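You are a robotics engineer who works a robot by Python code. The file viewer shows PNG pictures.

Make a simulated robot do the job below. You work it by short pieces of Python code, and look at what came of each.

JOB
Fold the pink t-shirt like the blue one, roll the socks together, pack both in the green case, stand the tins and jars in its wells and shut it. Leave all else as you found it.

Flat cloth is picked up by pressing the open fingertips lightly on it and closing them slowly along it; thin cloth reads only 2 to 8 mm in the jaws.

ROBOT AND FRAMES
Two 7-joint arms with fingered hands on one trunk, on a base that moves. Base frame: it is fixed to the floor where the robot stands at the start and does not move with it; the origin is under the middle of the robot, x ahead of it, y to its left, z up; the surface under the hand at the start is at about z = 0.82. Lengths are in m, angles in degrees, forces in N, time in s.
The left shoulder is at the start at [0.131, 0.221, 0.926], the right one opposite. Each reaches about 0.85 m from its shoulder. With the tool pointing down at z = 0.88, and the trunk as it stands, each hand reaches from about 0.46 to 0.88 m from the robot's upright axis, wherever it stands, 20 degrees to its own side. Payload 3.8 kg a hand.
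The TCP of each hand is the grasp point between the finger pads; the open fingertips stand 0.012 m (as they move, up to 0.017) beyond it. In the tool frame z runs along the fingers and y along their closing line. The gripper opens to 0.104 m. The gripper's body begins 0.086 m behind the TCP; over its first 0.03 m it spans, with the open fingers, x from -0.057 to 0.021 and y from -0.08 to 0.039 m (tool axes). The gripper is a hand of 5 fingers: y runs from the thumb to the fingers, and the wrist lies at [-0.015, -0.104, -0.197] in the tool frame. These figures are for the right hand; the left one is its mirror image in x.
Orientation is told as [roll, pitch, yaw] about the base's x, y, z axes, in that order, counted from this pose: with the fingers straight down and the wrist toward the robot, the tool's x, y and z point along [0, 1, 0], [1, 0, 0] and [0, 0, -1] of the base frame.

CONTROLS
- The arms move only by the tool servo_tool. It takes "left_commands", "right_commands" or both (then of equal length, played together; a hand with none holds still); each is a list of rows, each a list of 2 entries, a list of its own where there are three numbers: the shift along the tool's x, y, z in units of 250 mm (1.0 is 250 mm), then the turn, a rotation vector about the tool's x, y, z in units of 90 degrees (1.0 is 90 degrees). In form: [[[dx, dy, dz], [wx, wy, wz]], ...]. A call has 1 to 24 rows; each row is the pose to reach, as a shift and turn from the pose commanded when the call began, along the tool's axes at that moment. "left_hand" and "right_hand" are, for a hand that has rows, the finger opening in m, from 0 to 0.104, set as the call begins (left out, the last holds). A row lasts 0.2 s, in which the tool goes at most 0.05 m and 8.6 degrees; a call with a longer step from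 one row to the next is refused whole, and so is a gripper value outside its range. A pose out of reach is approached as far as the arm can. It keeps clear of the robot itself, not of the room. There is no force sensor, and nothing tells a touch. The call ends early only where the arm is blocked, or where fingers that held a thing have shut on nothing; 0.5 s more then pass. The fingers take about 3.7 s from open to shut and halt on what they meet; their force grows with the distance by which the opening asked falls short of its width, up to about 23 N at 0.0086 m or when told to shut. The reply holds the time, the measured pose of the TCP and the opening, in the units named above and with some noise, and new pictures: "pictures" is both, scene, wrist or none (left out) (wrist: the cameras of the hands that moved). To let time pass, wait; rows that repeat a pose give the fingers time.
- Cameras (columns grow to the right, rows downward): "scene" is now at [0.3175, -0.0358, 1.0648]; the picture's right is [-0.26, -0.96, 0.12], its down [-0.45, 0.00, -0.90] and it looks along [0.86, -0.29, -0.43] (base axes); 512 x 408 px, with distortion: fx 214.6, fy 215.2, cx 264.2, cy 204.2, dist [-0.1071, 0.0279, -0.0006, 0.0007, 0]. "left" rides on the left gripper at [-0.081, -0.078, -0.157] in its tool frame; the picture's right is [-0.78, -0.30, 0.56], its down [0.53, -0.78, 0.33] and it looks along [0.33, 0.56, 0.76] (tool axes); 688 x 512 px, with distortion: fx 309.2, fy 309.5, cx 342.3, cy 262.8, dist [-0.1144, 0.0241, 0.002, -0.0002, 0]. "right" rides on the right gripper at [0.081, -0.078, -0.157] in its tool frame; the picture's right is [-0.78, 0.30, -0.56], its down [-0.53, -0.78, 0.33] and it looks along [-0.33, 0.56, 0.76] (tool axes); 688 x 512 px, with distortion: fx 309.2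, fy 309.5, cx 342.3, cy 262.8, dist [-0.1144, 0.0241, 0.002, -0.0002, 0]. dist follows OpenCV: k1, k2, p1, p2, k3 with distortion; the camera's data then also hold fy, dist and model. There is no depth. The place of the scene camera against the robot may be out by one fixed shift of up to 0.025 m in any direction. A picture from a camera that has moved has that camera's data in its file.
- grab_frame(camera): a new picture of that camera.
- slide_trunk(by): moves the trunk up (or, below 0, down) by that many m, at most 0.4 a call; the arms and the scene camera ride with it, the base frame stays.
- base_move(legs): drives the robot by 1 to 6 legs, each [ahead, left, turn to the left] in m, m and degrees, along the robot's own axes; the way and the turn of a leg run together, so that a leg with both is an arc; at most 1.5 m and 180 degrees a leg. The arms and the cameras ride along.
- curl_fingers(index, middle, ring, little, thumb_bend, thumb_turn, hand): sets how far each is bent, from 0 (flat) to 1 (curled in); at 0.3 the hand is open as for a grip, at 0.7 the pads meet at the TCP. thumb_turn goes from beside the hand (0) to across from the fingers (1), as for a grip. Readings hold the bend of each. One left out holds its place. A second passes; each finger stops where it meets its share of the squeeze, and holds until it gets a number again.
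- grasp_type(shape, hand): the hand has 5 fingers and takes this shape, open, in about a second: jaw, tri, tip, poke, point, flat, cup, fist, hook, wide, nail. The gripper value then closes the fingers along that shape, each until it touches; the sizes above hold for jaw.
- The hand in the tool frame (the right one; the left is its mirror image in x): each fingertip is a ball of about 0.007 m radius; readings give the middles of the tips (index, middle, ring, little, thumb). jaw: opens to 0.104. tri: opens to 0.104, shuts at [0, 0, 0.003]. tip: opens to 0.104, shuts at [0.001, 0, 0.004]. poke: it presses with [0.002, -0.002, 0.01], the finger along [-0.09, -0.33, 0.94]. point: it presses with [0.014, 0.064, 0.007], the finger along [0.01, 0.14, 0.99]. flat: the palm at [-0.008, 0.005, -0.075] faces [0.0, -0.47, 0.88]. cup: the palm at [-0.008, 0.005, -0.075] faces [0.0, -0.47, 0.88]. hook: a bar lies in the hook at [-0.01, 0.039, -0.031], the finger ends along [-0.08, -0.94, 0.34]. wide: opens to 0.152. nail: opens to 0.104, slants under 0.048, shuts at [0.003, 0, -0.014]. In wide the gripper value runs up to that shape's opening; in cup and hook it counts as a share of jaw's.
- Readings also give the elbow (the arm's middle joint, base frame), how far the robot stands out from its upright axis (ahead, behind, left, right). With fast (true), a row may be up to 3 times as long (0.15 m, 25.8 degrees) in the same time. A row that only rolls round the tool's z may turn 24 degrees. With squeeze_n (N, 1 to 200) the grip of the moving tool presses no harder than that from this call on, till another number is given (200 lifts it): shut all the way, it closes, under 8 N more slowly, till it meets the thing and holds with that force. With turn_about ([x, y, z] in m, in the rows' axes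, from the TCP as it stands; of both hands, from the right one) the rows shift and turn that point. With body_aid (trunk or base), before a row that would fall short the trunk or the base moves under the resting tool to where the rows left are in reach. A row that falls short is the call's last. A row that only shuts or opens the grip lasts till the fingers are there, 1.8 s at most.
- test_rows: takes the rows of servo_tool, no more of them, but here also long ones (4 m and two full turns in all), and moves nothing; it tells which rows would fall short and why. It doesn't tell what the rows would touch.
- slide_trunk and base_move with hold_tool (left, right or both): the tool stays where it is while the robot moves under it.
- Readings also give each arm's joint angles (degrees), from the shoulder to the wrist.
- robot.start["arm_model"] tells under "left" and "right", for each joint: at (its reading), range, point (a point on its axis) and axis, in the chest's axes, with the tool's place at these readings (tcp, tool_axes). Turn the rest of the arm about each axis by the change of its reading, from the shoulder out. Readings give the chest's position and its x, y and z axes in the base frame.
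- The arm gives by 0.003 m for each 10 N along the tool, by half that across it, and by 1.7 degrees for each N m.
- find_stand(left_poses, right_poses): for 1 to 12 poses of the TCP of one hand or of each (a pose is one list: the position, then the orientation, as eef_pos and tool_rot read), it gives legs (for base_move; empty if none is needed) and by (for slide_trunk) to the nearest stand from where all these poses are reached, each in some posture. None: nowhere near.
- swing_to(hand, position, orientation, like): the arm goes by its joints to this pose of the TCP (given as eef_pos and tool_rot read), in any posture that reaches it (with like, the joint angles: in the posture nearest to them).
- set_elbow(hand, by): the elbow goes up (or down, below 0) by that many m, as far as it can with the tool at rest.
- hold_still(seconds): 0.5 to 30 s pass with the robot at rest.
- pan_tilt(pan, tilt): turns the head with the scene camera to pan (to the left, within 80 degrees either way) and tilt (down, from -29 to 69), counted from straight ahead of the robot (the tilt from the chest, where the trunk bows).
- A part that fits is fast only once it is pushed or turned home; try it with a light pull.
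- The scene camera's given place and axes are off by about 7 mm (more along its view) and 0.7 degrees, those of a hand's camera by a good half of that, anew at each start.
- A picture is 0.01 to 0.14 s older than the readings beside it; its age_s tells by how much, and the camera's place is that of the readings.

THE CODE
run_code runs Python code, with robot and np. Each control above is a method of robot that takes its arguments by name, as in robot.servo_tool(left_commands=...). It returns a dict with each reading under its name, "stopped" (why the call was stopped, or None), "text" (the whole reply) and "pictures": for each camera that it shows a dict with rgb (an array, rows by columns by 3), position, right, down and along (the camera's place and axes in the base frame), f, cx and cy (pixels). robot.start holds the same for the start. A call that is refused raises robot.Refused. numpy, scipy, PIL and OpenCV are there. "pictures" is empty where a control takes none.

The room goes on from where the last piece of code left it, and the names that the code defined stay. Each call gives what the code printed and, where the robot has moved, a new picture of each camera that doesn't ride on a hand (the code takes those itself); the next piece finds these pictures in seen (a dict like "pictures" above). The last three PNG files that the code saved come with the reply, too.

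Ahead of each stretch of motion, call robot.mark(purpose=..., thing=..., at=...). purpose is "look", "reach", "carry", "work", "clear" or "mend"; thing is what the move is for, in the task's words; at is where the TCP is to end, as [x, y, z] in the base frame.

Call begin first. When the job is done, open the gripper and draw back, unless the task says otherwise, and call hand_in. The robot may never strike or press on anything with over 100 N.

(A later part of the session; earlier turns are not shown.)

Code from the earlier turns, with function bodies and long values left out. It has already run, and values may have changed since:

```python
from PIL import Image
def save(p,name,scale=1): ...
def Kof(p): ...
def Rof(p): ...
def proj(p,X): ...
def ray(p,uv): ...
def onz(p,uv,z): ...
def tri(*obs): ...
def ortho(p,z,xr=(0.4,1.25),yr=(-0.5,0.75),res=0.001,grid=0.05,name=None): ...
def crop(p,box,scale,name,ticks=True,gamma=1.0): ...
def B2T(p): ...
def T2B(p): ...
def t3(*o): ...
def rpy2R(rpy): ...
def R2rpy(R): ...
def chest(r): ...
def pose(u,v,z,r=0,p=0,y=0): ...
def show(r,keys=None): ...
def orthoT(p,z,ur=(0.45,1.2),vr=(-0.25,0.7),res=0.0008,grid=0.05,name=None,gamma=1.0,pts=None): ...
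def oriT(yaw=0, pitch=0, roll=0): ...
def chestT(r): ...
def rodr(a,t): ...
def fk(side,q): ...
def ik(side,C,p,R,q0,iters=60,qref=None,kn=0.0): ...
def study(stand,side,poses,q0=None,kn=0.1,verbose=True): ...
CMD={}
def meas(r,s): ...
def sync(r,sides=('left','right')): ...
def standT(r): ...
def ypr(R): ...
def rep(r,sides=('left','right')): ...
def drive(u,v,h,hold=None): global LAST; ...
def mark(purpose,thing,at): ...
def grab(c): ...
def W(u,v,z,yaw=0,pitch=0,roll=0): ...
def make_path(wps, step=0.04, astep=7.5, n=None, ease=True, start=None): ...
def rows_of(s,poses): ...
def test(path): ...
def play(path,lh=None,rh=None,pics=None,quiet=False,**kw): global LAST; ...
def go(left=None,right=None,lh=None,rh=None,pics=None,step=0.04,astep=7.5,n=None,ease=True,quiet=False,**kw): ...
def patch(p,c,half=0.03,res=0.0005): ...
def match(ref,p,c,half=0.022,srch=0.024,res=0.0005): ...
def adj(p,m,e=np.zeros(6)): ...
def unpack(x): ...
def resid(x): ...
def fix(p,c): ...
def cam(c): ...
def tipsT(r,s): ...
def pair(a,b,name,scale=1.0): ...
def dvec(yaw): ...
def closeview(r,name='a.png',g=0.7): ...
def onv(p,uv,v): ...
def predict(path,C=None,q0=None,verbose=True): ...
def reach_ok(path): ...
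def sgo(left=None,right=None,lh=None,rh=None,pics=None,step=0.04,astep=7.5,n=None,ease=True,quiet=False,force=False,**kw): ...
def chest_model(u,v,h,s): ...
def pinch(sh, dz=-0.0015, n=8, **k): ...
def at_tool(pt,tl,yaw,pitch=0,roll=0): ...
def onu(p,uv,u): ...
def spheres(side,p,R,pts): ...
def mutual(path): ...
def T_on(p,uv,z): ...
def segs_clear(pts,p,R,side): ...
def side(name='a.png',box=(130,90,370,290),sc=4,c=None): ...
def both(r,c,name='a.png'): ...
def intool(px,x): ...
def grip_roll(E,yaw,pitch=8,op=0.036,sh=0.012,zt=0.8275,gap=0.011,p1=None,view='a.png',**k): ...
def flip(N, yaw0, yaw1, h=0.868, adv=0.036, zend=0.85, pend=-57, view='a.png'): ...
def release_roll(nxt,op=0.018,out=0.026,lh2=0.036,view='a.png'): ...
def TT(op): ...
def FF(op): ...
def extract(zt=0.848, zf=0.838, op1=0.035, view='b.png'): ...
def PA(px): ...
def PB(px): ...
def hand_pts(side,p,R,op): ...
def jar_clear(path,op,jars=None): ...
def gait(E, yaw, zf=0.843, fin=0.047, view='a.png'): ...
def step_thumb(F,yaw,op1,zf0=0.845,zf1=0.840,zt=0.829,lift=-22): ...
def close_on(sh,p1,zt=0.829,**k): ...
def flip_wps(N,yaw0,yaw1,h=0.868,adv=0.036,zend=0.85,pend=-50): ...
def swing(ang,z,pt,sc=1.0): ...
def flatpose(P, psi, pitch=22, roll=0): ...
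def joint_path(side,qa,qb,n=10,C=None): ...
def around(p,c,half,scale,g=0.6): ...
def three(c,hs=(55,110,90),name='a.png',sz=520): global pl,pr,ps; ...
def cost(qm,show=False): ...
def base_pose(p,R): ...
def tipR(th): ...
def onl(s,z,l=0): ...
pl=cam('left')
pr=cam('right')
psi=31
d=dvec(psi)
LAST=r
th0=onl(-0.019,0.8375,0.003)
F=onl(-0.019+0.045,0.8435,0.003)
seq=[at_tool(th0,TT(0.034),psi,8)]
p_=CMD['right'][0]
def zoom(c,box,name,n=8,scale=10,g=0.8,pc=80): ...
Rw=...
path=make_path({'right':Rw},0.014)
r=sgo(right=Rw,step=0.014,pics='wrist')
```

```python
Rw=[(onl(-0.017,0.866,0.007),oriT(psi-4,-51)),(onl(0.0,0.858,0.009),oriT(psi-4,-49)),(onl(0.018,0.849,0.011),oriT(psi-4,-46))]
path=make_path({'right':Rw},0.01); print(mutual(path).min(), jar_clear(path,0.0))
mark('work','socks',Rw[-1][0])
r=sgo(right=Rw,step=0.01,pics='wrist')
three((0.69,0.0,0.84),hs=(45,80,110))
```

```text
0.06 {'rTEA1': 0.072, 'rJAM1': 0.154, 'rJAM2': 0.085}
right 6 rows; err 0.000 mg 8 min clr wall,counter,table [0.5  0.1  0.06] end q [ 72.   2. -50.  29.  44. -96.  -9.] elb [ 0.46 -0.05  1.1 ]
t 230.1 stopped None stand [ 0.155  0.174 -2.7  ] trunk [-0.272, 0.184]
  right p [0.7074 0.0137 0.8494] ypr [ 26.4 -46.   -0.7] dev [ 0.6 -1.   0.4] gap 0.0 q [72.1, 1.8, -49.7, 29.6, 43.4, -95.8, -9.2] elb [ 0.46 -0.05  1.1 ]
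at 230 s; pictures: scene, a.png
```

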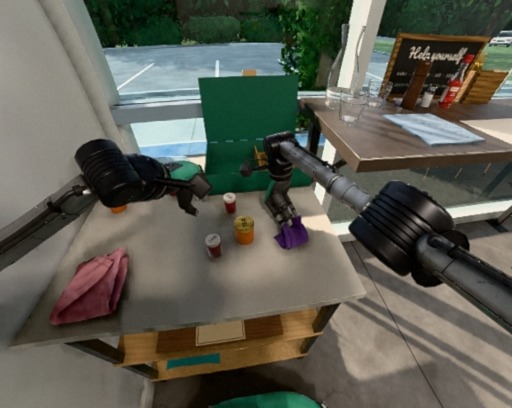

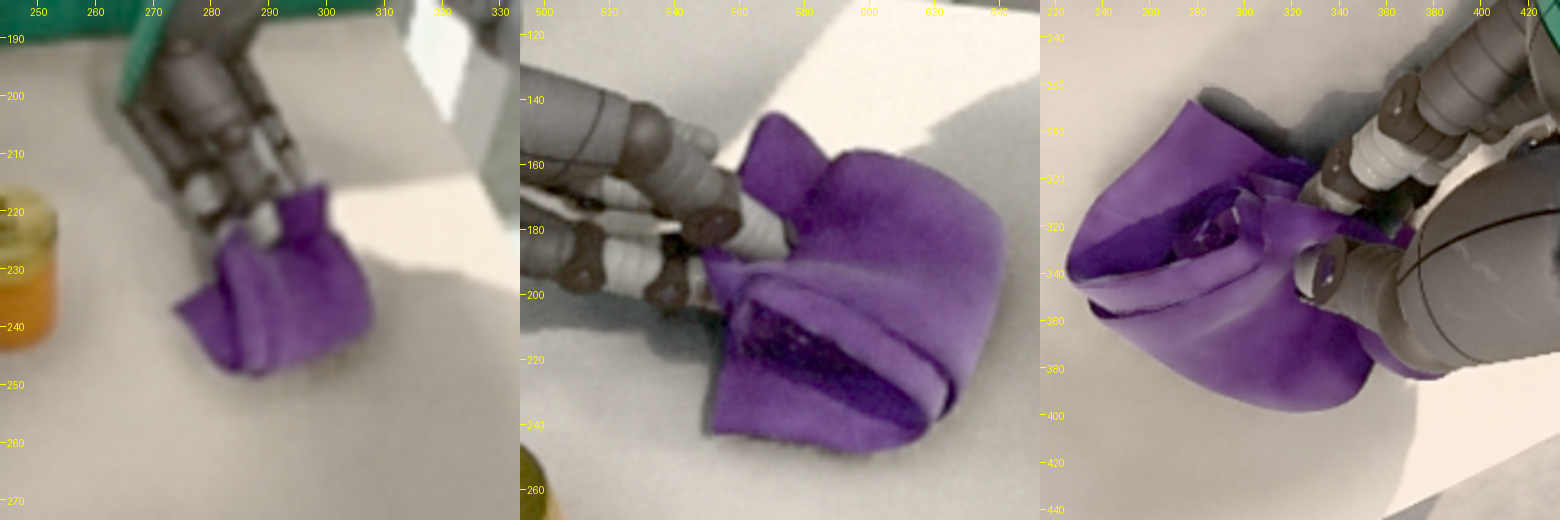

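```python
p_,R_=CMD['right']; y,pt,_=ypr(R_); th=p_+R_@np.array(TT(0.004)); print(th.round(3)); seq=[]; n=7; op1=0.032; zf=0.839; zt=0.853
for i in range(n):
    t=min(1,(i+1)/6); o=0.004+(op1-0.004)*t; z=th[2]+(zt-th[2])*t
    want=-np.degrees(np.arcsin(min(0.95,(z-zf)/(o+.015))))
    pt=min(want,pt+7.0) if want>pt else pt
    zz=max(z,zf+(o+.015)*np.sin(np.radians(-pt))-0.002)
    seq.append(at_tool(np.array([th[0],th[1],zz])+0.004*t*d,TT(o),y,pt))
path={'right':seq}; assert predict(path) and reach_ok(path)
mark('clear','socks',seq[-1][0])
r=play(path,rh=op1,pics='wrist'); print(tipsT(r,'right').round(3))
three((0.69,0.0,0.84),hs=(45,80,110))
```

```text
[0.697 0.01  0.855]
right 7 rows; err 0.000 mg 19 min clr wall,counter,table [0.51 0.08 0.06] end q [ 52.  22. -42.  75.  44. -82.   2.] elb [ 0.4  -0.15  1.02]
t 232.4 stopped None stand [ 0.155  0.174 -2.7  ] trunk [-0.272, 0.184]
  right p [0.7222 0.0215 0.8486] ypr [ 26.7 -17.3  -0.5] dev [ 1.  -0.9 -1.2] gap 0.034 q [52.3, 21.6, -41.9, 75.1, 42.7, -82.0, 1.4] elb [ 0.39 -0.15  1.02]
[[ 0.738  0.036  0.838]
 [ 0.745  0.021  0.837]
 [ 0.754  0.007  0.842]
 [ 0.766 -0.003  0.853]
 [ 0.701  0.011  0.853]]
at 232 s; pictures: scene, a.png
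```

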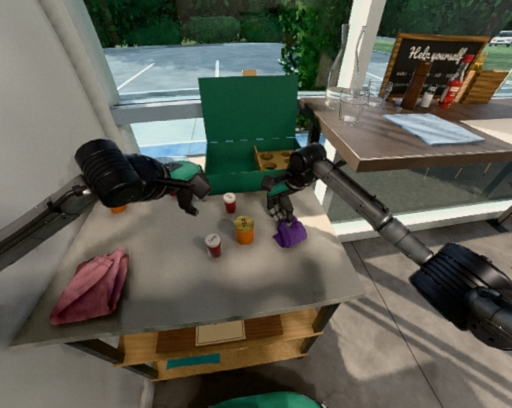

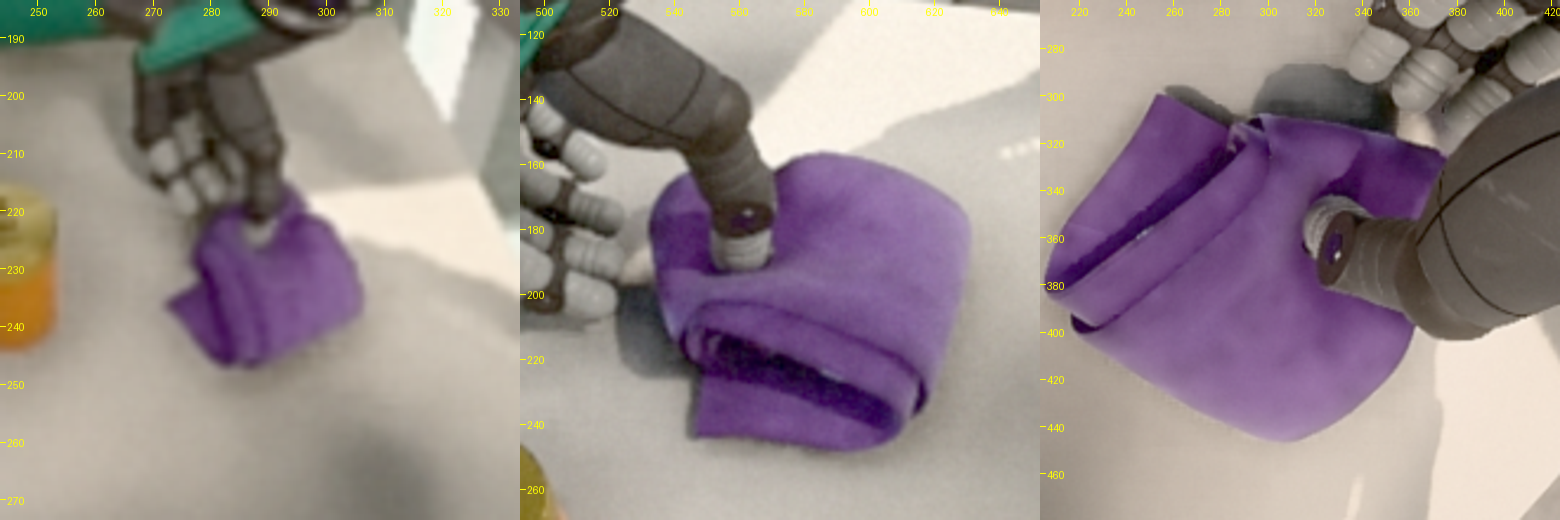

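```python
p_,R_=CMD['right']
Rw=[(p_+[0.002,0.001,0.025],oriT(27,-14)),W(0.66,-0.01,0.94,32,8)]
mark('clear','socks',Rw[-1][0])
r=sgo(right=Rw,step=0.025,pics='wrist')
three((0.69,0.0,0.84),hs=(45,70,80))
k2=dict(ur=(0.61,0.79),vr=(-0.08,0.10),res=0.0003,gamma=0.6,grid=0.02)
Image.fromarray(np.hstack([orthoT(pl,0.838,**k2),orthoT(pr,0.838,**k2)])).save('b.png')
zoom('left',(520,170,640,265),'l.png',pc=60)
```

```text
right 7 rows; err 0.000 mg 29 min clr wall,counter,table [0.54 0.07 0.09] end q [ 30.  44. -24. 114.  52. -68.   2.] elb [ 0.29 -0.25  1.01]
t 234.2 stopped None stand [ 0.155  0.174 -2.7  ] trunk [-0.272, 0.184]
  right p [ 0.66   -0.0098  0.9386] ypr [32.   8.  -0.4] dev [ 0.   0.2 -1.4] gap 0.034 q [30.3, 44.7, -25.0, 114.6, 52.1, -67.0, 2.8] elb [ 0.29 -0.25  1.01]
at 234 s; pictures: scene, a.png, b.png, l.png
```

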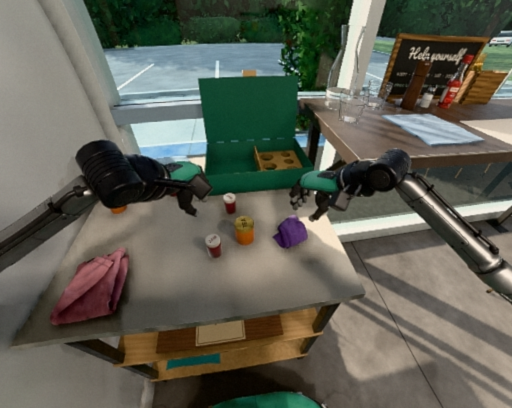

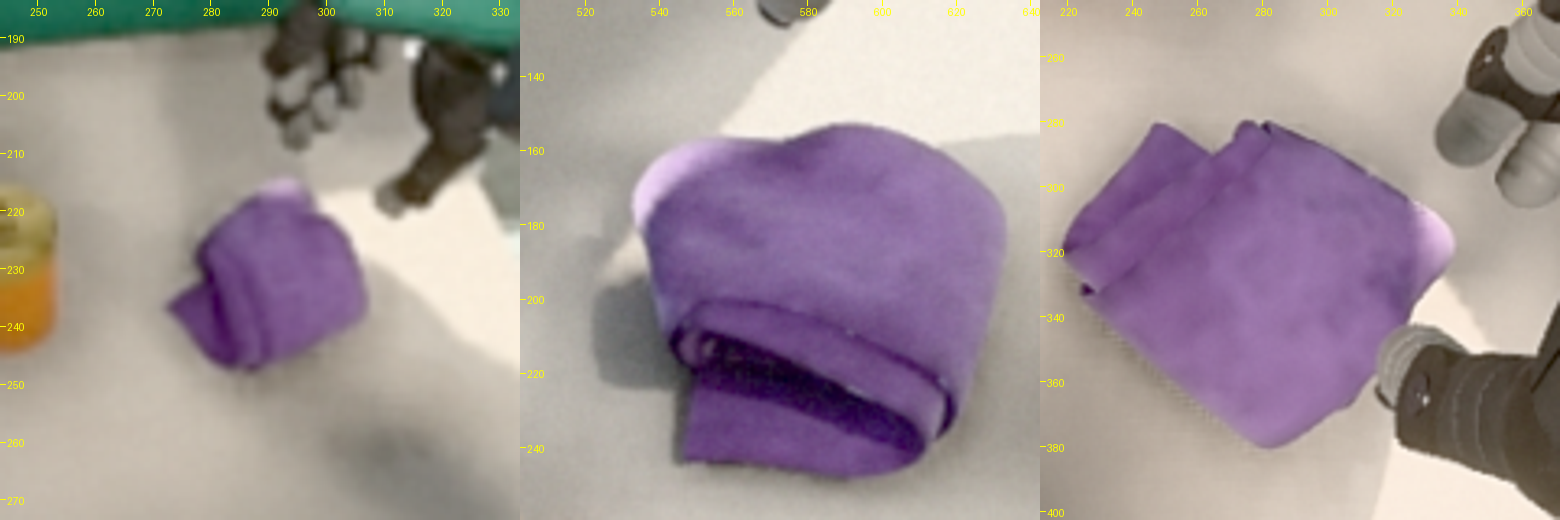

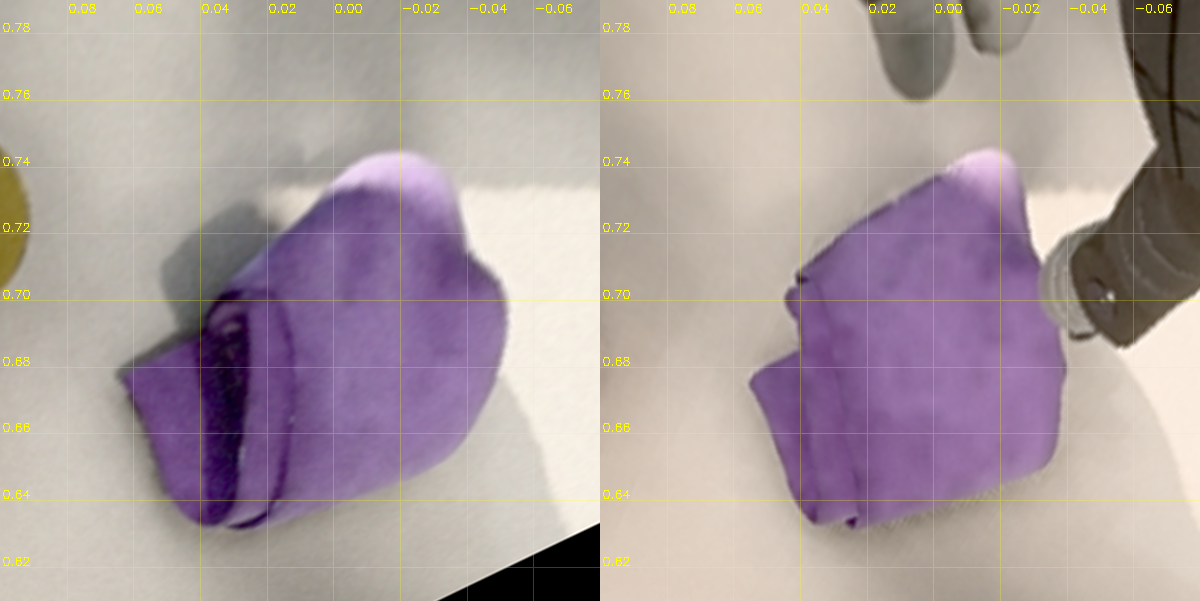

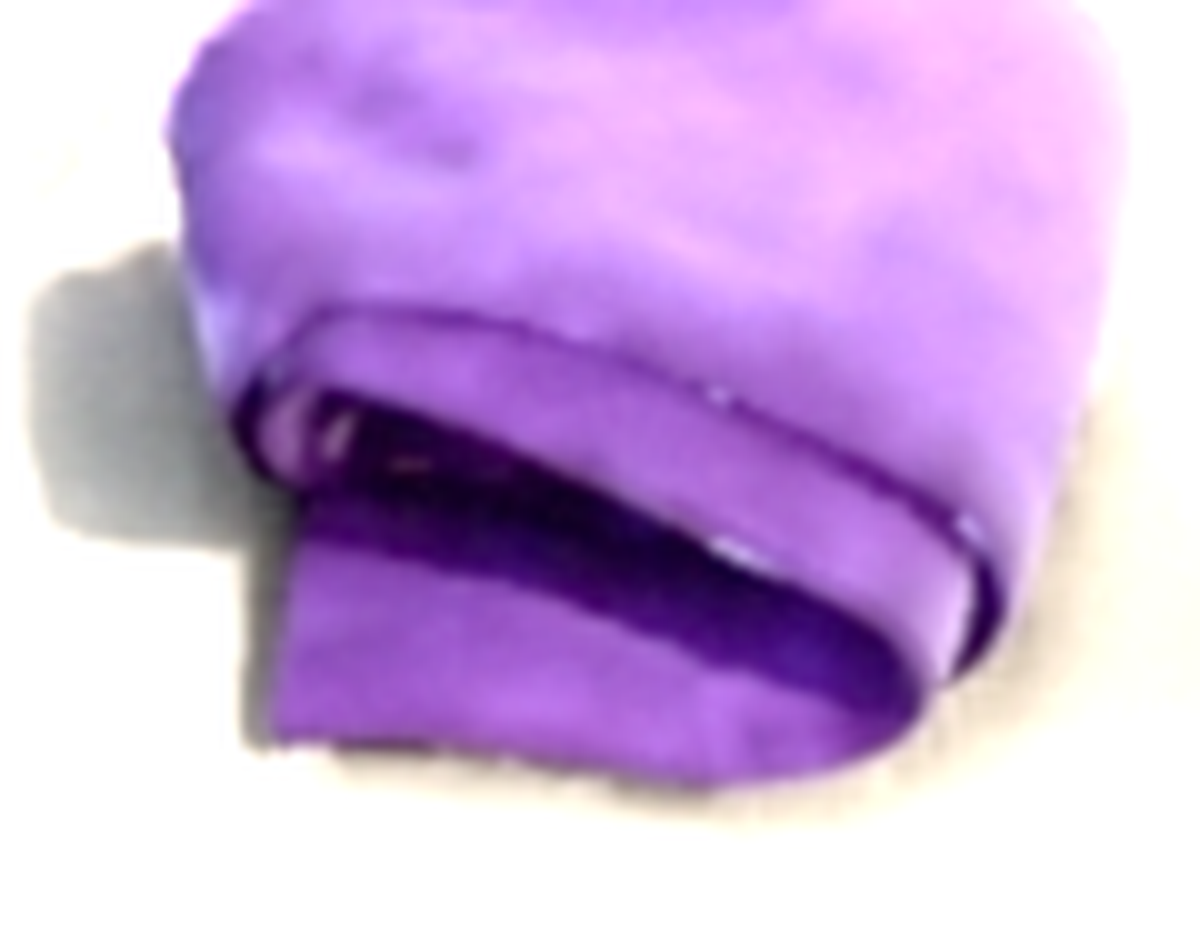

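```python
C1=chest_model(0.20,0.06,0,0.23)
path={s:[CMD[s]] for s in CMD}; print(predict(path,C=C1))
mark('reach','pink t-shirt',(0.67,0.23,0.99))
r=drive(0.198,0.06,0,hold='both')
ps=cam('scene'); print(T_on(ps,(264,340),0.82))
```

```text
left 1 rows; err 0.000 mg 12 min clr wall,counter,table [0.05 0.35 0.21] end q [ 43.  68. -41. 131.  48. -59.  38.] elb [0.33 0.54 1.11]
right 1 rows; err 0.000 mg 18 min clr wall,counter,table [0.61 0.07 0.16] end q [ 31.  37. -35. 125.  35. -75.  20.] elb [ 0.36 -0.32  0.99]
True
leg [ 0.045 -0.113  2.7  ]
t 237.2 stopped None stand [0.2   0.063 0.2  ] trunk [-0.273, 0.184]
  left p [0.6689 0.2302 0.9898] ypr [-21.6  12.    0.1] dev [0. 0. 0.] gap 0.0237 q [43.9, 67.6, -42.5, 131.4, 47.2, -59.6, 38.6] elb [0.33 0.55 1.11]
  right p [ 0.6598 -0.0101  0.9383] ypr [31.9  8.  -0.1] dev [0. 0. 0.] gap 0.034 q [30.1, 36.2, -34.3, 125.3, 34.3, -75.1, 19.7] elb [ 0.36 -0.32  0.99]
[0.4761 0.0211 0.82  ]
at 237 s; pictures: scene
```

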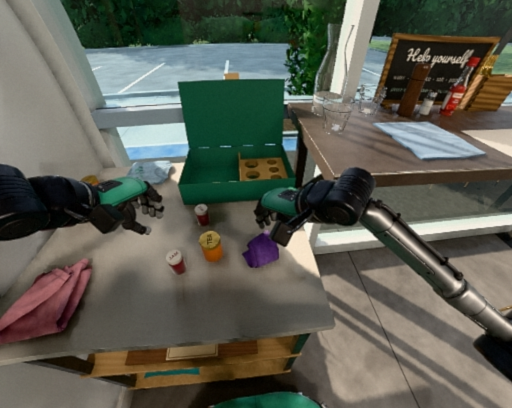

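```python
def elbow_model(side,by,q=None,C=None,pose=None):
    C=C or chestT(LAST); q=np.array(q if q is not None else LAST[side+'_joint angles'],float); p,R=pose or CMD[side]
    q,e,pts=ik(side,C,p,R,q); z0=pts[3][2]
    for i in range(400):
        P_,R_,pt,ax=fk(side,q); J=np.vstack([np.cross(ax,P_-pt).T,ax.T]); nv=np.linalg.svd(J)[2][-1]
        de=(C[1]@(np.cross(ax[:3],pt[3]-pt[:3]).T@nv[:3]))[2]
        qn,e,pn=ik(side,C,p,R,q+np.sign(de*by)*nv*1.5)
        if (pn[3][2]-pts[3][2])*by<=0 or e>0.002: break
        q,pts=qn,pn
        if abs(pts[3][2]-z0)>=abs(by): break
    return q,pts[3]
Lw=[W(0.62,0.48,0.97,0,8),W(0.665,0.50,0.83,0,3),W(0.62,0.50,0.99,0,3)]
path=make_path({'left':Lw},0.04)
for by in (0,-0.1,-0.15,-0.2):
    q,el=elbow_model('left',by) if by else (np.array(LAST['left_joint angles']),None)
    print(by,q.round(0),el); predict(path,q0={'left':q})
```

```text
0 [ 44.  68. -42. 131.  47. -60.  39.] None
left 16 rows; err 0.000 mg 8 min clr wall,counter,table [0.02 0.37 0.06] end q [ 30. 117. -42. 121.  87. -27.  25.] elb [0.2  0.55 1.31]
-0.1 [ 22.  46. -16. 131.  41. -75.  21.] [0.3204 0.4868 1.0074]
left 16 rows; err 0.000 mg 8 min clr wall,counter,table [0.05 0.37 0.06] end q [-16.  57.  37. 121.  62. -75.   9.] elb [0.2  0.54 1.06]
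-0.15 [ 18.  32.  -8. 131.  35. -83.  11.] [0.3173 0.4312 0.9603]
left 16 rows; err 0.000 mg 8 min clr wall,counter,table [0.08 0.37 0.06] end q [ -1.  43.  33. 121.  52. -88.   0.] elb [0.24 0.49 0.99]
-0.2 [ 17.   1.   3. 131.  18. -96. -14.] [0.3191 0.2866 0.9178]
left 16 rows; err 0.000 mg 8 min clr wall,counter,table [0.08 0.37 0.06] end q [  20.   17.   37.  121.   30. -106.  -21.] elb [0.32 0.39 0.94]
at 237 s; pictures: none, as the robot has not moved
```

```python
mark('reach','pink t-shirt',(0.63,0.50,0.95))
r=robot.set_elbow(hand='left',by=-0.14); LAST=r; sync(r,['left']); rep(r,['left'])
Lw=[W(0.64,0.40,0.985,-10,8),W(0.635,0.505,0.95,0,3)]
Rw=[W(0.64,0.03,0.955,55,18),W(0.62,0.07,0.97,78,28)]
path=make_path({'left':Lw,'right':Rw},0.04); print(mutual(path).min(), jar_clear(path,0.07))
r=sgo(left=Lw,right=Rw,lh=0.06,step=0.04,pics='wrist')
r=robot.pan_tilt(pan=25,tilt=40); LAST=r
three((0.61,0.5,0.83),hs=(60,150,70))
ks=dict(ur=(0.48,0.74),vr=(0.37,0.63),res=0.0004,gamma=0.7,grid=0.02)
orthoT(pl,0.838,name='b.png',**ks);
```

```text
t 238.6 stopped None stand [0.2   0.063 0.2  ] trunk [-0.273, 0.184]
  left p [0.6692 0.231  0.9898] ypr [-21.6  12.2  -0.2] dev [0. 0. 0.] gap 0.0237 q [18.6, 34.0, -9.2, 131.3, 36.3, -81.8, 12.4] elb [0.32 0.44 0.97]
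0.16 {'lTEA1': 0.118, 'lJAM1': 0.093, 'lJAM2': 0.148, 'rTEA1': 0.077, 'rJAM1': 0.134, 'rJAM2': 0.167}
left 9 rows; err 0.000 mg 11 min clr wall,counter,table [0.08 0.37 0.17] end q [ -3.  42.  29. 117.  50. -81.  -1.] elb [0.23 0.49 0.99]
right 9 rows; err 0.000 mg 18 min clr wall,counter,table [0.54 0.05 0.16] end q [ 32.  37. -34. 116.  84. -56. -36.] elb [ 0.36 -0.32  0.99]
t 240.9 stopped None stand [0.2   0.063 0.2  ] trunk [-0.273, 0.184]
  left p [0.6341 0.5058 0.9512] ypr [-0.   3.   0.2] dev [-0.9  0.8  1.2] gap 0.0588 q [-2.4, 41.8, 29.4, 116.9, 49.6, -81.4, -1.7] elb [0.23 0.49 0.99]
  right p [0.6195 0.0713 0.9708] ypr [77.8 28.   0.2] dev [-0.5  1.3  0.8] gap 0.034 q [31.4, 36.9, -33.9, 116.2, 83.7, -56.4, -35.9] elb [ 0.36 -0.32  0.99]
at 242 s; pictures: scene, a.png, b.png
```

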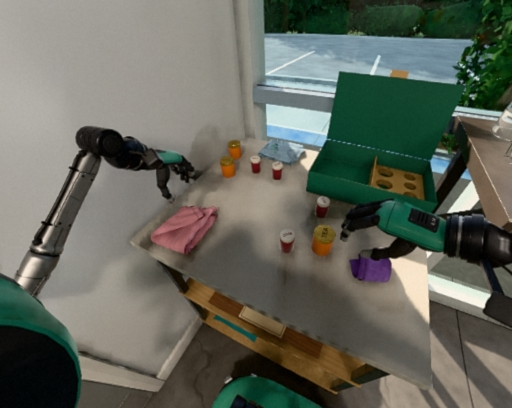

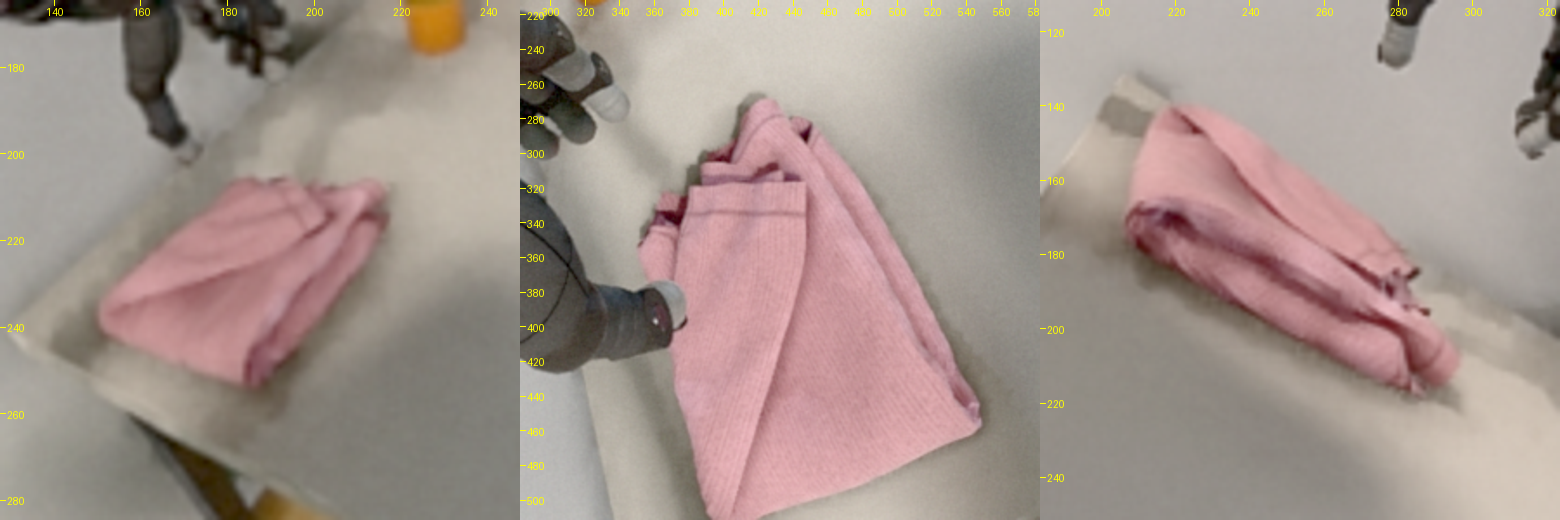

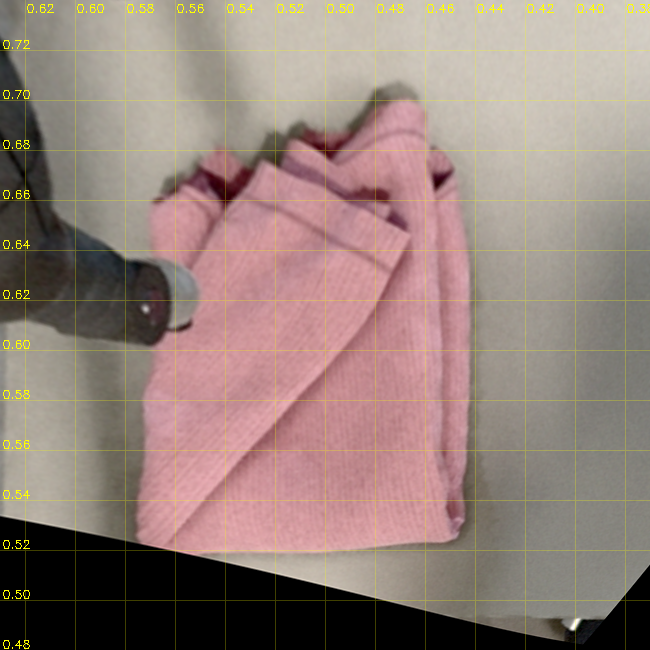

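```python
print('top z',t3((pl,(447,317)),(ps,(202.5,214))), t3((pl,(380,319)),(pr,(285,184.5))))
op=0.076; th0=np.array([0.613,0.504,0.8335])
g=at_tool(th0,TT(op),0,-4)
Lw=[(g[0]+[-0.004,0,0.045],oriT(0,-2)),(g[0]+[0,0,0.012],g[1]),g]
mark('reach','pink t-shirt',g[0])
r=sgo(left=Lw,lh=op,step=0.02,pics='wrist'); print(tipsT(r,'left').round(3))
three((0.65,0.505,0.835),hs=(50,150,70))
```

```text
top z (array([0.637 , 0.4608, 0.867 ]), [0.0017, 0.0017]) (array([0.6672, 0.5202, 0.8519]), [0.0025, 0.0025])
left 7 rows; err 0.000 mg 28 min clr wall,counter,table [0.08 0.55 0.06] end q [  2.  40.  15. 101.  43. -72.  -4.] elb [0.25 0.48 0.98]
t 244.1 stopped None stand [0.2   0.063 0.2  ] trunk [-0.273, 0.184]
  left p [0.6584 0.5045 0.8378] ypr [-0.1 -4.1  0.4] dev [-0.3  0.5  3.5] gap 0.0747 q [1.9, 40.1, 14.8, 101.4, 43.2, -72.1, -4.3] elb [0.25 0.48 0.98]
[[0.703 0.499 0.83 ]
 [0.703 0.516 0.831]
 [0.703 0.531 0.833]
 [0.706 0.547 0.849]
 [0.611 0.505 0.838]]
at 245 s; pictures: scene, a.png
```

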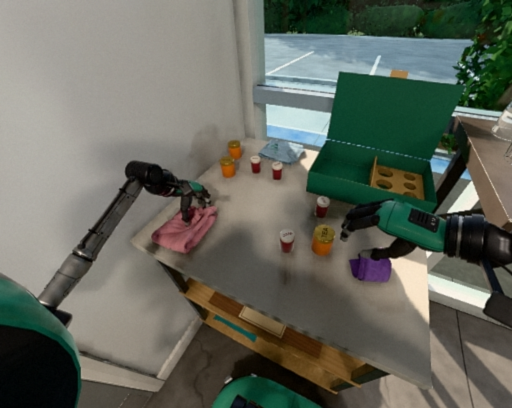

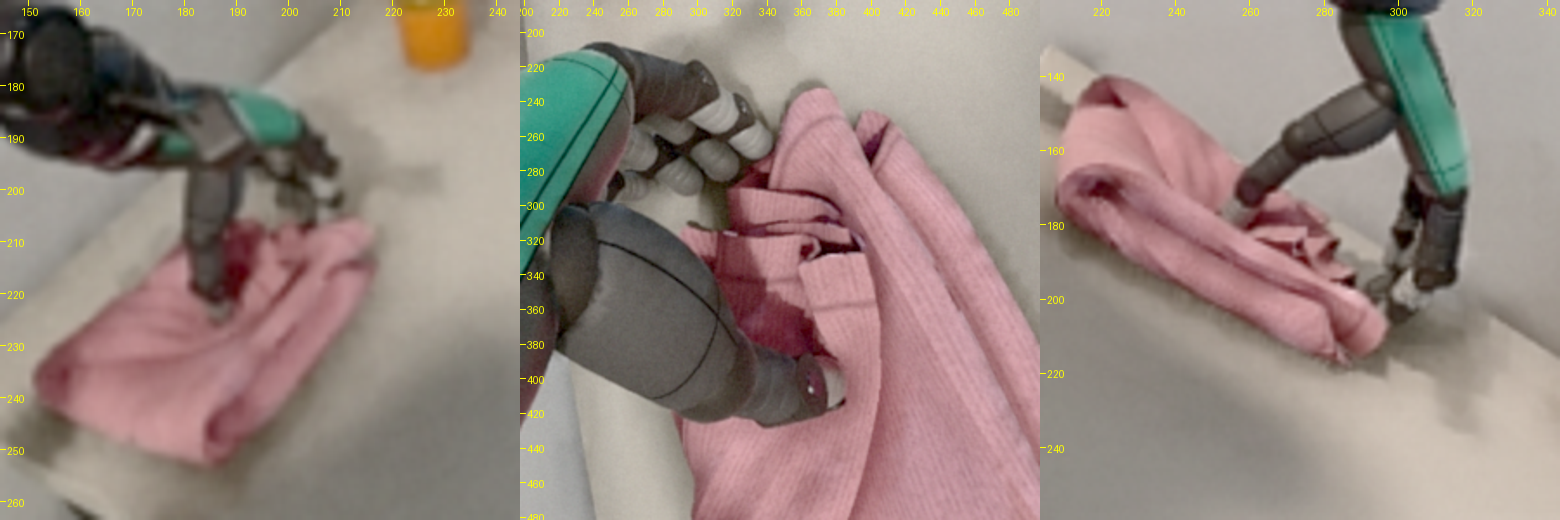

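```python
th0=np.array([0.613,0.504,0.8375]); seq=[]; n=16
for i in range(n):
    o=max(0.005,0.075-0.0056*(i+0.7)); zf=np.interp(o,[0.005,0.025],[0.833,0.8265])
    pt=max(-17,-np.degrees(np.arcsin((th0[2]-zf)/(o+.015))))
    seq.append(at_tool(th0,TT(o),0,pt))
path={'left':seq}; assert predict(path) and reach_ok(path)
mark('carry','pink t-shirt',seq[-1][0])
r=play(path,lh=0.0,pics='wrist'); print(tipsT(r,'left').round(3), r['left_finger_gap'])
three((0.62,0.505,0.84),hs=(50,150,70),name='b.png')
p_=CMD['left'][0]
r=sgo(left=[(p_+[-0.008,0,0.04],oriT(0,-8))],step=0.014,pics='wrist')
three((0.60,0.505,0.85),hs=(50,150,70))
```

```text
left 16 rows; err 0.000 mg 31 min clr wall,counter,table [0.08 0.55 0.06] end q [  2.  43.  14. 102.  45. -81.  -2.] elb [0.25 0.49 0.99]
t 248.6 stopped None stand [0.2   0.063 0.2  ] trunk [-0.273, 0.184]
  left p [0.6248 0.5049 0.8409] ypr [  0.2 -13.2   0.2] dev [-1.3  0.9  2.3] gap 0.0 q [1.5, 43.2, 14.6, 102.7, 45.1, -81.8, -1.6] elb [0.25 0.49 0.99]
[[0.628 0.497 0.835]
 [0.626 0.514 0.835]
 [0.625 0.532 0.84 ]
 [0.63  0.547 0.853]
 [0.607 0.506 0.841]] 0.0
left 4 rows; err 0.000 mg 32 min clr wall,counter,table [0.08 0.55 0.07] end q [ -3.  43.  22. 110.  47. -82.  -1.] elb [0.23 0.49 0.99]
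t 251.9 stopped None stand [0.2   0.063 0.2  ] trunk [-0.273, 0.184]
  left p [0.6168 0.5041 0.8802] ypr [-0.  -8.   0.3] dev [-1.3  0.1  1.6] gap 0.0 q [-3.4, 42.8, 22.1, 110.7, 47.1, -82.3, -1.3] elb [0.23 0.49 0.99]
at 252 s; pictures: scene, b.png, a.png
```

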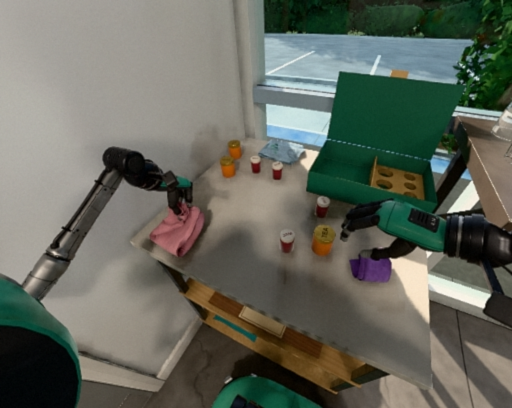

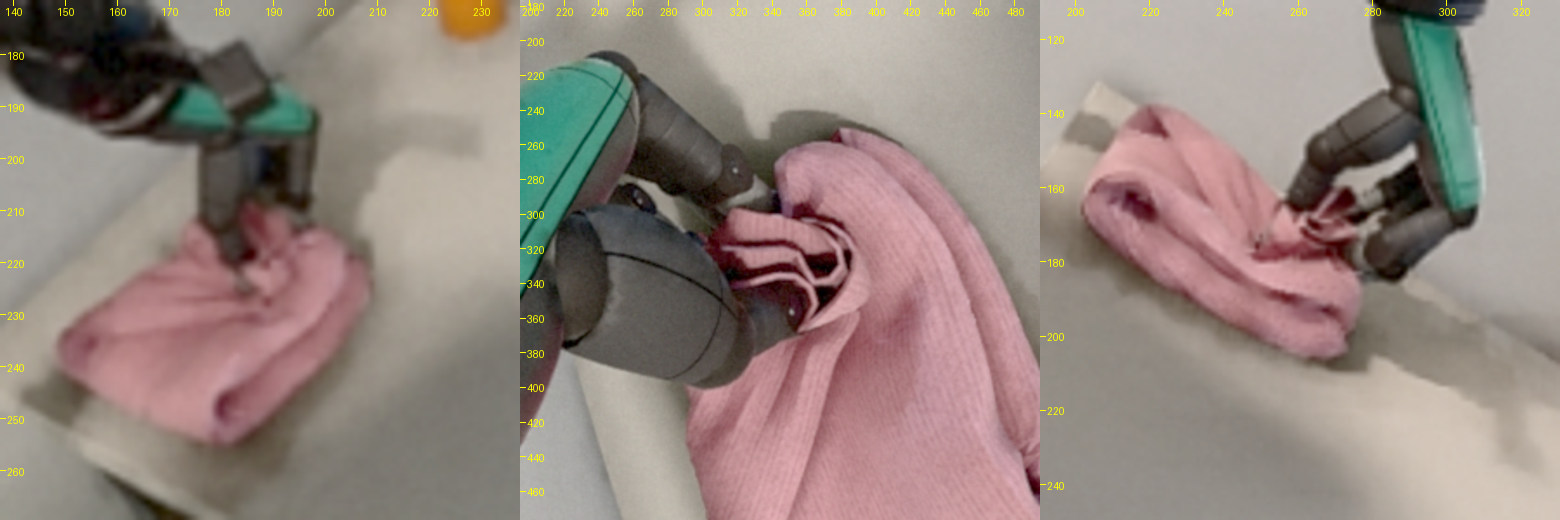

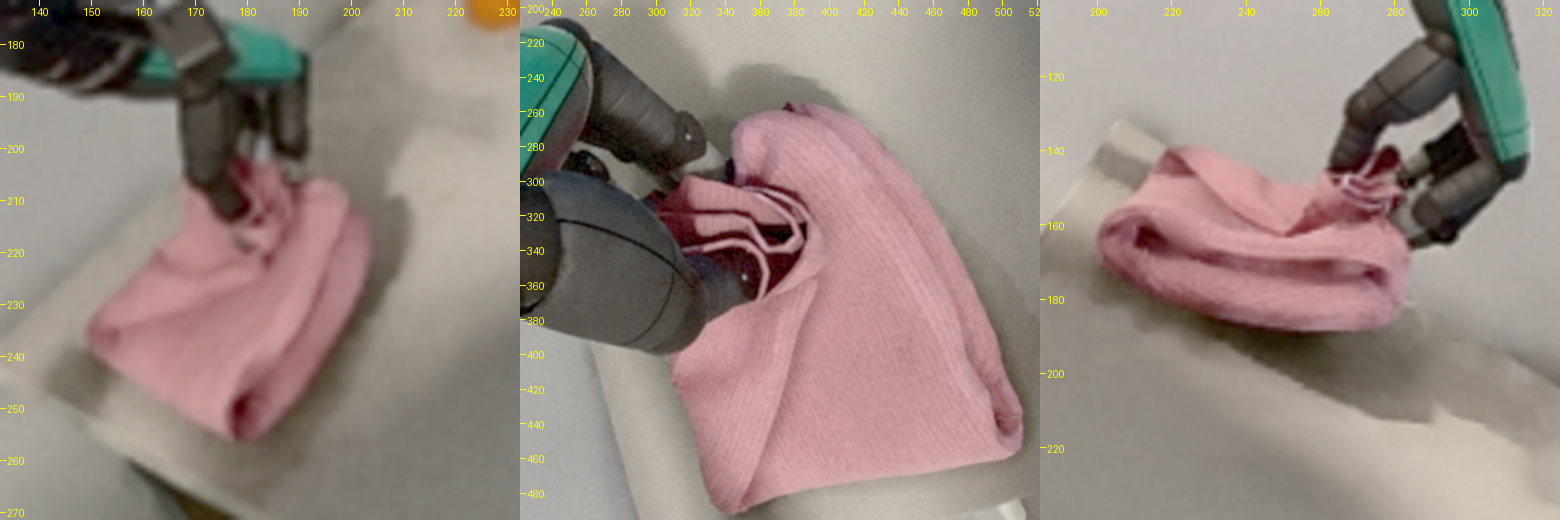

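```python
Lw=[W(0.605,0.50,0.935,0,5),W(0.66,0.46,1.0,-3,28)]
Rw=[W(0.61,0.05,0.975,72,30),W(0.60,0.0,0.985,62,35)]
path=make_path({'left':Lw,'right':Rw},0.025); print(mutual(path).min())
mark('carry','pink t-shirt',Lw[-1][0])
r=sgo(left=Lw,right=Rw,step=0.025,pics='wrist')
three((0.65,0.46,0.94),hs=(60,150,80))
```

```text
0.3
left 8 rows; err 0.000 mg 15 min clr wall,counter,table [0.08 0.54 0.12] end q [ -8.  29.  33. 128.  49. -61.  -8.] elb [0.2  0.44 0.95]
right 8 rows; err 0.000 mg 12 min clr wall,counter,table [0.54 0.05 0.18] end q [  8.  52. -17. 132.  83. -39. -30.] elb [ 0.27 -0.38  1.01]
t 254.1 stopped None stand [0.2   0.063 0.2  ] trunk [-0.273, 0.184]
  left p [0.6595 0.4606 1.0012] ypr [-3.2 28.   0.3] dev [-0.5  0.6  1.2] gap 0.0 q [-7.8, 28.9, 33.7, 128.6, 48.6, -61.8, -8.2] elb [0.2  0.44 0.95]
  right p [0.6005 0.0017 0.985 ] ypr [61.8 34.9 -0. ] dev [0.5 1.7 0. ] gap 0.034 q [7.9, 51.8, -16.7, 132.0, 81.5, -38.9, -28.9] elb [ 0.27 -0.38  1.01]
at 255 s; pictures: scene, a.png
```

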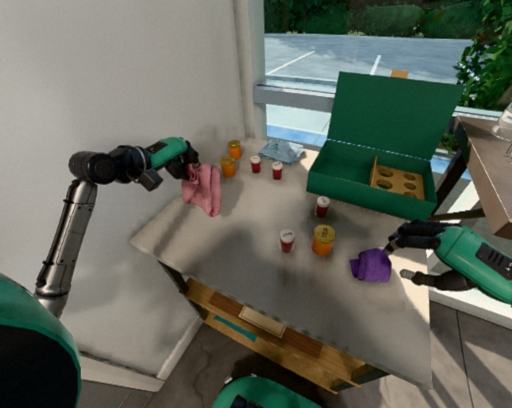

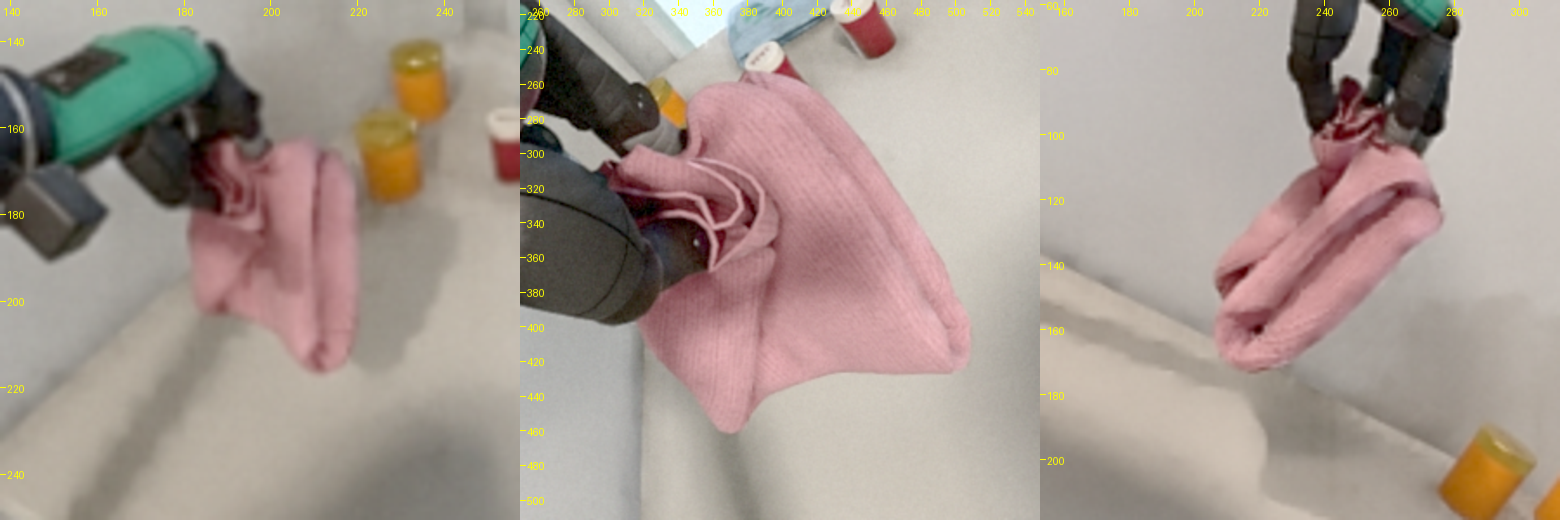

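```python
for nm,a_,b_,c_ in [('bottom right',(212,215),(503,420),(217,170)),('bottom left',(187,202),(368,460),(208,148)),('top right',(214,165),(385,255),(273,120))]:
    print(nm,t3((ps,a_),(pl,b_),(pr,c_)))
crop(ps,(295,60,470,230),5,'s.png',gamma=0.6)
save(pr,'r.png'); save(pl,'l.png')
```

```text
bottom right (array([0.6313, 0.4167, 0.888 ]), [0.0007, 0.0074, 0.0073])
bottom left (array([0.6412, 0.5225, 0.8866]), [0.0077, 0.0057, 0.0025])
top right (array([0.6767, 0.4162, 1.0137]), [0.0045, 0.0014, 0.0032])
at 255 s; pictures: s.png, r.png, l.png
```

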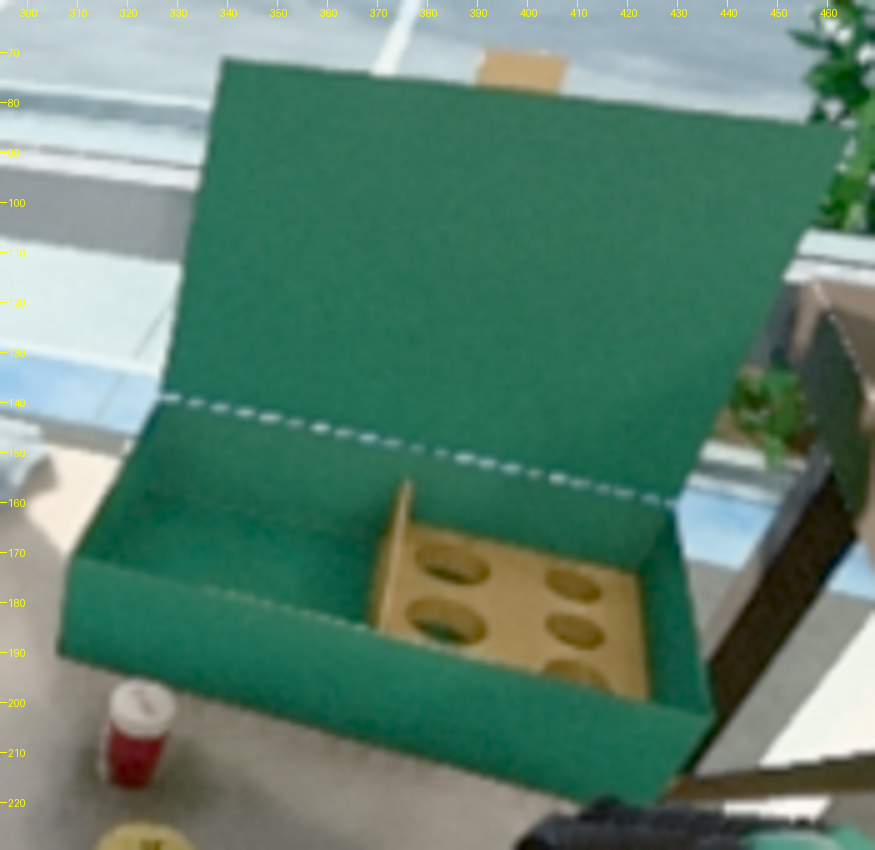

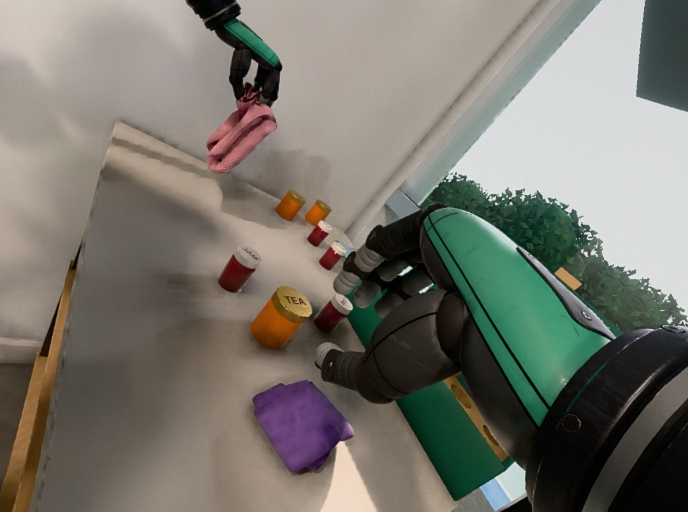

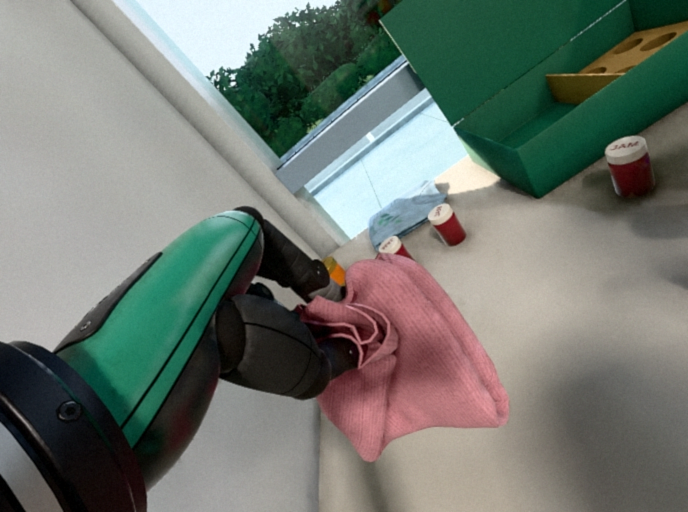

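```python
print('FL bottom',t3((ps,(306,190.5)),(pl,(538,198))),T_on(pl,(538,198),0.82))
print('FL top',t3((ps,(308.5,170.5)),(pl,(518,147))))
print('BL hinge',t3((ps,(327,138.5)),(pl,(454,126))))
print('div back top',t3((ps,(375.5,156)),(pl,(547,74))))
print('lid TL',t3((ps,(339,71)),(pl,(380,18))))
print('FR bottom',T_on(pr,(455,500),0.82),'FR top',T_on(ps,(437,202),0.90),'BR',T_on(ps,(430,160),0.90), 'lid TR',onu(ps,(464,85),1.17))
for s in (0.06,0.1,0.14):
    print(s); study((0.2,0.063,0.2,s),'left',[((0.90,0.2,1.04),(0,35,0)),((1.07,0.15,1.02),(0,50,0)),((1.07,0.15,0.95),(0,50,0)),((1.03,0.15,0.90),(0,55,0)),((0.995,0.15,0.875),(0,50,0))],q0=[70,10,-30,70,5,-50,30])
```

```text
FL bottom (array([0.9111, 0.2365, 0.8123]), [0.0004, 0.0004]) [0.8999 0.2406 0.82  ]
FL top (array([0.903 , 0.235 , 0.9021]), [0.0002, 0.0002])
BL hinge (array([1.1542, 0.2301, 0.8944]), [0.0009, 0.0009])
div back top (array([1.1344, 0.0375, 0.8727]), [0.0004, 0.0004])
lid TL (array([1.1846, 0.2316, 1.1339]), [0.001, 0.001])
FR bottom [ 0.8933 -0.1292  0.82  ] FR top [ 0.9053 -0.1361  0.9   ] BR [ 1.1389 -0.1411  0.9   ] lid TR [ 1.17   -0.1344  1.1346]
0.06
l (0.9, 0.2, 1.04) (0, 35, 0) err 0.000 mg 30 lat 0.30 clr [0.22 0.25 0.01] [ 79.  18. -26. 103.  11. -84.  29.] elb [0.55 0.37 0.89]
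l (1.07, 0.15, 1.02) (0, 50, 0) err 0.000 mg 25 lat 0.22 clr [0.31 0.19 0.05] [ 88.   3. -30.  58.  -9. -42.  36.] elb [0.58 0.28 0.92]
l (1.07, 0.15, 0.95) (0, 50, 0) err 0.000 mg 25 lat 0.22 clr [0.31 0.19 0.01] [ 80.   2. -28.  60. -17. -37.  40.] elb [0.57 0.28 0.88]
l (1.03, 0.15, 0.9) (0, 55, 0) err 0.000 mg 24 lat 0.22 clr [ 0.31  0.2  -0.06] [ 63.   1. -23.  74. -30. -32.  42.] elb [0.52 0.28 0.81]
l (0.995, 0.15, 0.875) (0, 50, 0) err 0.000 mg 27 lat 0.23 clr [ 0.29  0.2  -0.06] [ 58.   4. -25.  84. -24. -41.  39.] elb [0.5  0.3  0.79]
0.1
l (0.9, 0.2, 1.04) (0, 35, 0) err 0.000 mg 37 lat 0.30 clr [0.22 0.25 0.04] [ 70.  19. -27. 101.   8. -78.  30.] elb [0.52 0.37 0.91]
l (1.07, 0.15, 1.02) (0, 50, 0) err 0.000 mg 23 lat 0.21 clr [0.31 0.19 0.09] [ 83.   1. -29.  50. -15. -34.  41.] elb [0.56 0.28 0.97]
l (1.07, 0.15, 0.95) (0, 50, 0) err 0.000 mg 22 lat 0.20 clr [0.31 0.19 0.06] [ 76.  -1. -27.  49. -25. -28.  47.] elb [0.55 0.27 0.93]
l (1.03, 0.15, 0.9) (0, 55, 0) err 0.000 mg 20 lat 0.20 clr [ 0.31  0.2  -0.01] [ 59.  -3. -19.  64. -42. -23.  50.] elb [0.5  0.26 0.86]
l (0.995, 0.15, 0.875) (0, 50, 0) err 0.000 mg 24 lat 0.22 clr [ 0.31  0.2  -0.03] [ 53.   1. -22.  75. -31. -32.  43.] elb [0.48 0.28 0.84]
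0.14
l (0.9, 0.2, 1.04) (0, 35, 0) err 0.000 mg 41 lat 0.30 clr [0.22 0.25 0.06] [ 61.  19. -28.  99.   6. -71.  31.] elb [0.49 0.37 0.94]
l (1.07, 0.15, 1.02) (0, 50, 0) err 0.000 mg 21 lat 0.20 clr [0.31 0.19 0.14] [ 80.  -2. -29.  40. -24. -26.  49.] elb [0.54 0.26 1.01]
l (1.07, 0.15, 0.95) (0, 50, 0) err 0.001 mg 20 lat 0.19 clr [0.31 0.19 0.12] [ 76.  -2. -32.  34. -41. -20.  68.] elb [0.54 0.26 1.  ]
l (1.03, 0.15, 0.9) (0, 55, 0) err 0.000 mg 27 lat 0.23 clr [0.3  0.2  0.06] [ 62.   4. -37.  51. -56. -25.  85.] elb [0.5  0.29 0.93]
l (0.995, 0.15, 0.875) (0, 50, 0) err 0.000 mg 21 lat 0.21 clr [0.31 0.2  0.02] [ 50.  -1. -21.  64. -43. -24.  54.] elb [0.47 0.27 0.89]
at 255 s; pictures: none, as the robot has not moved
```

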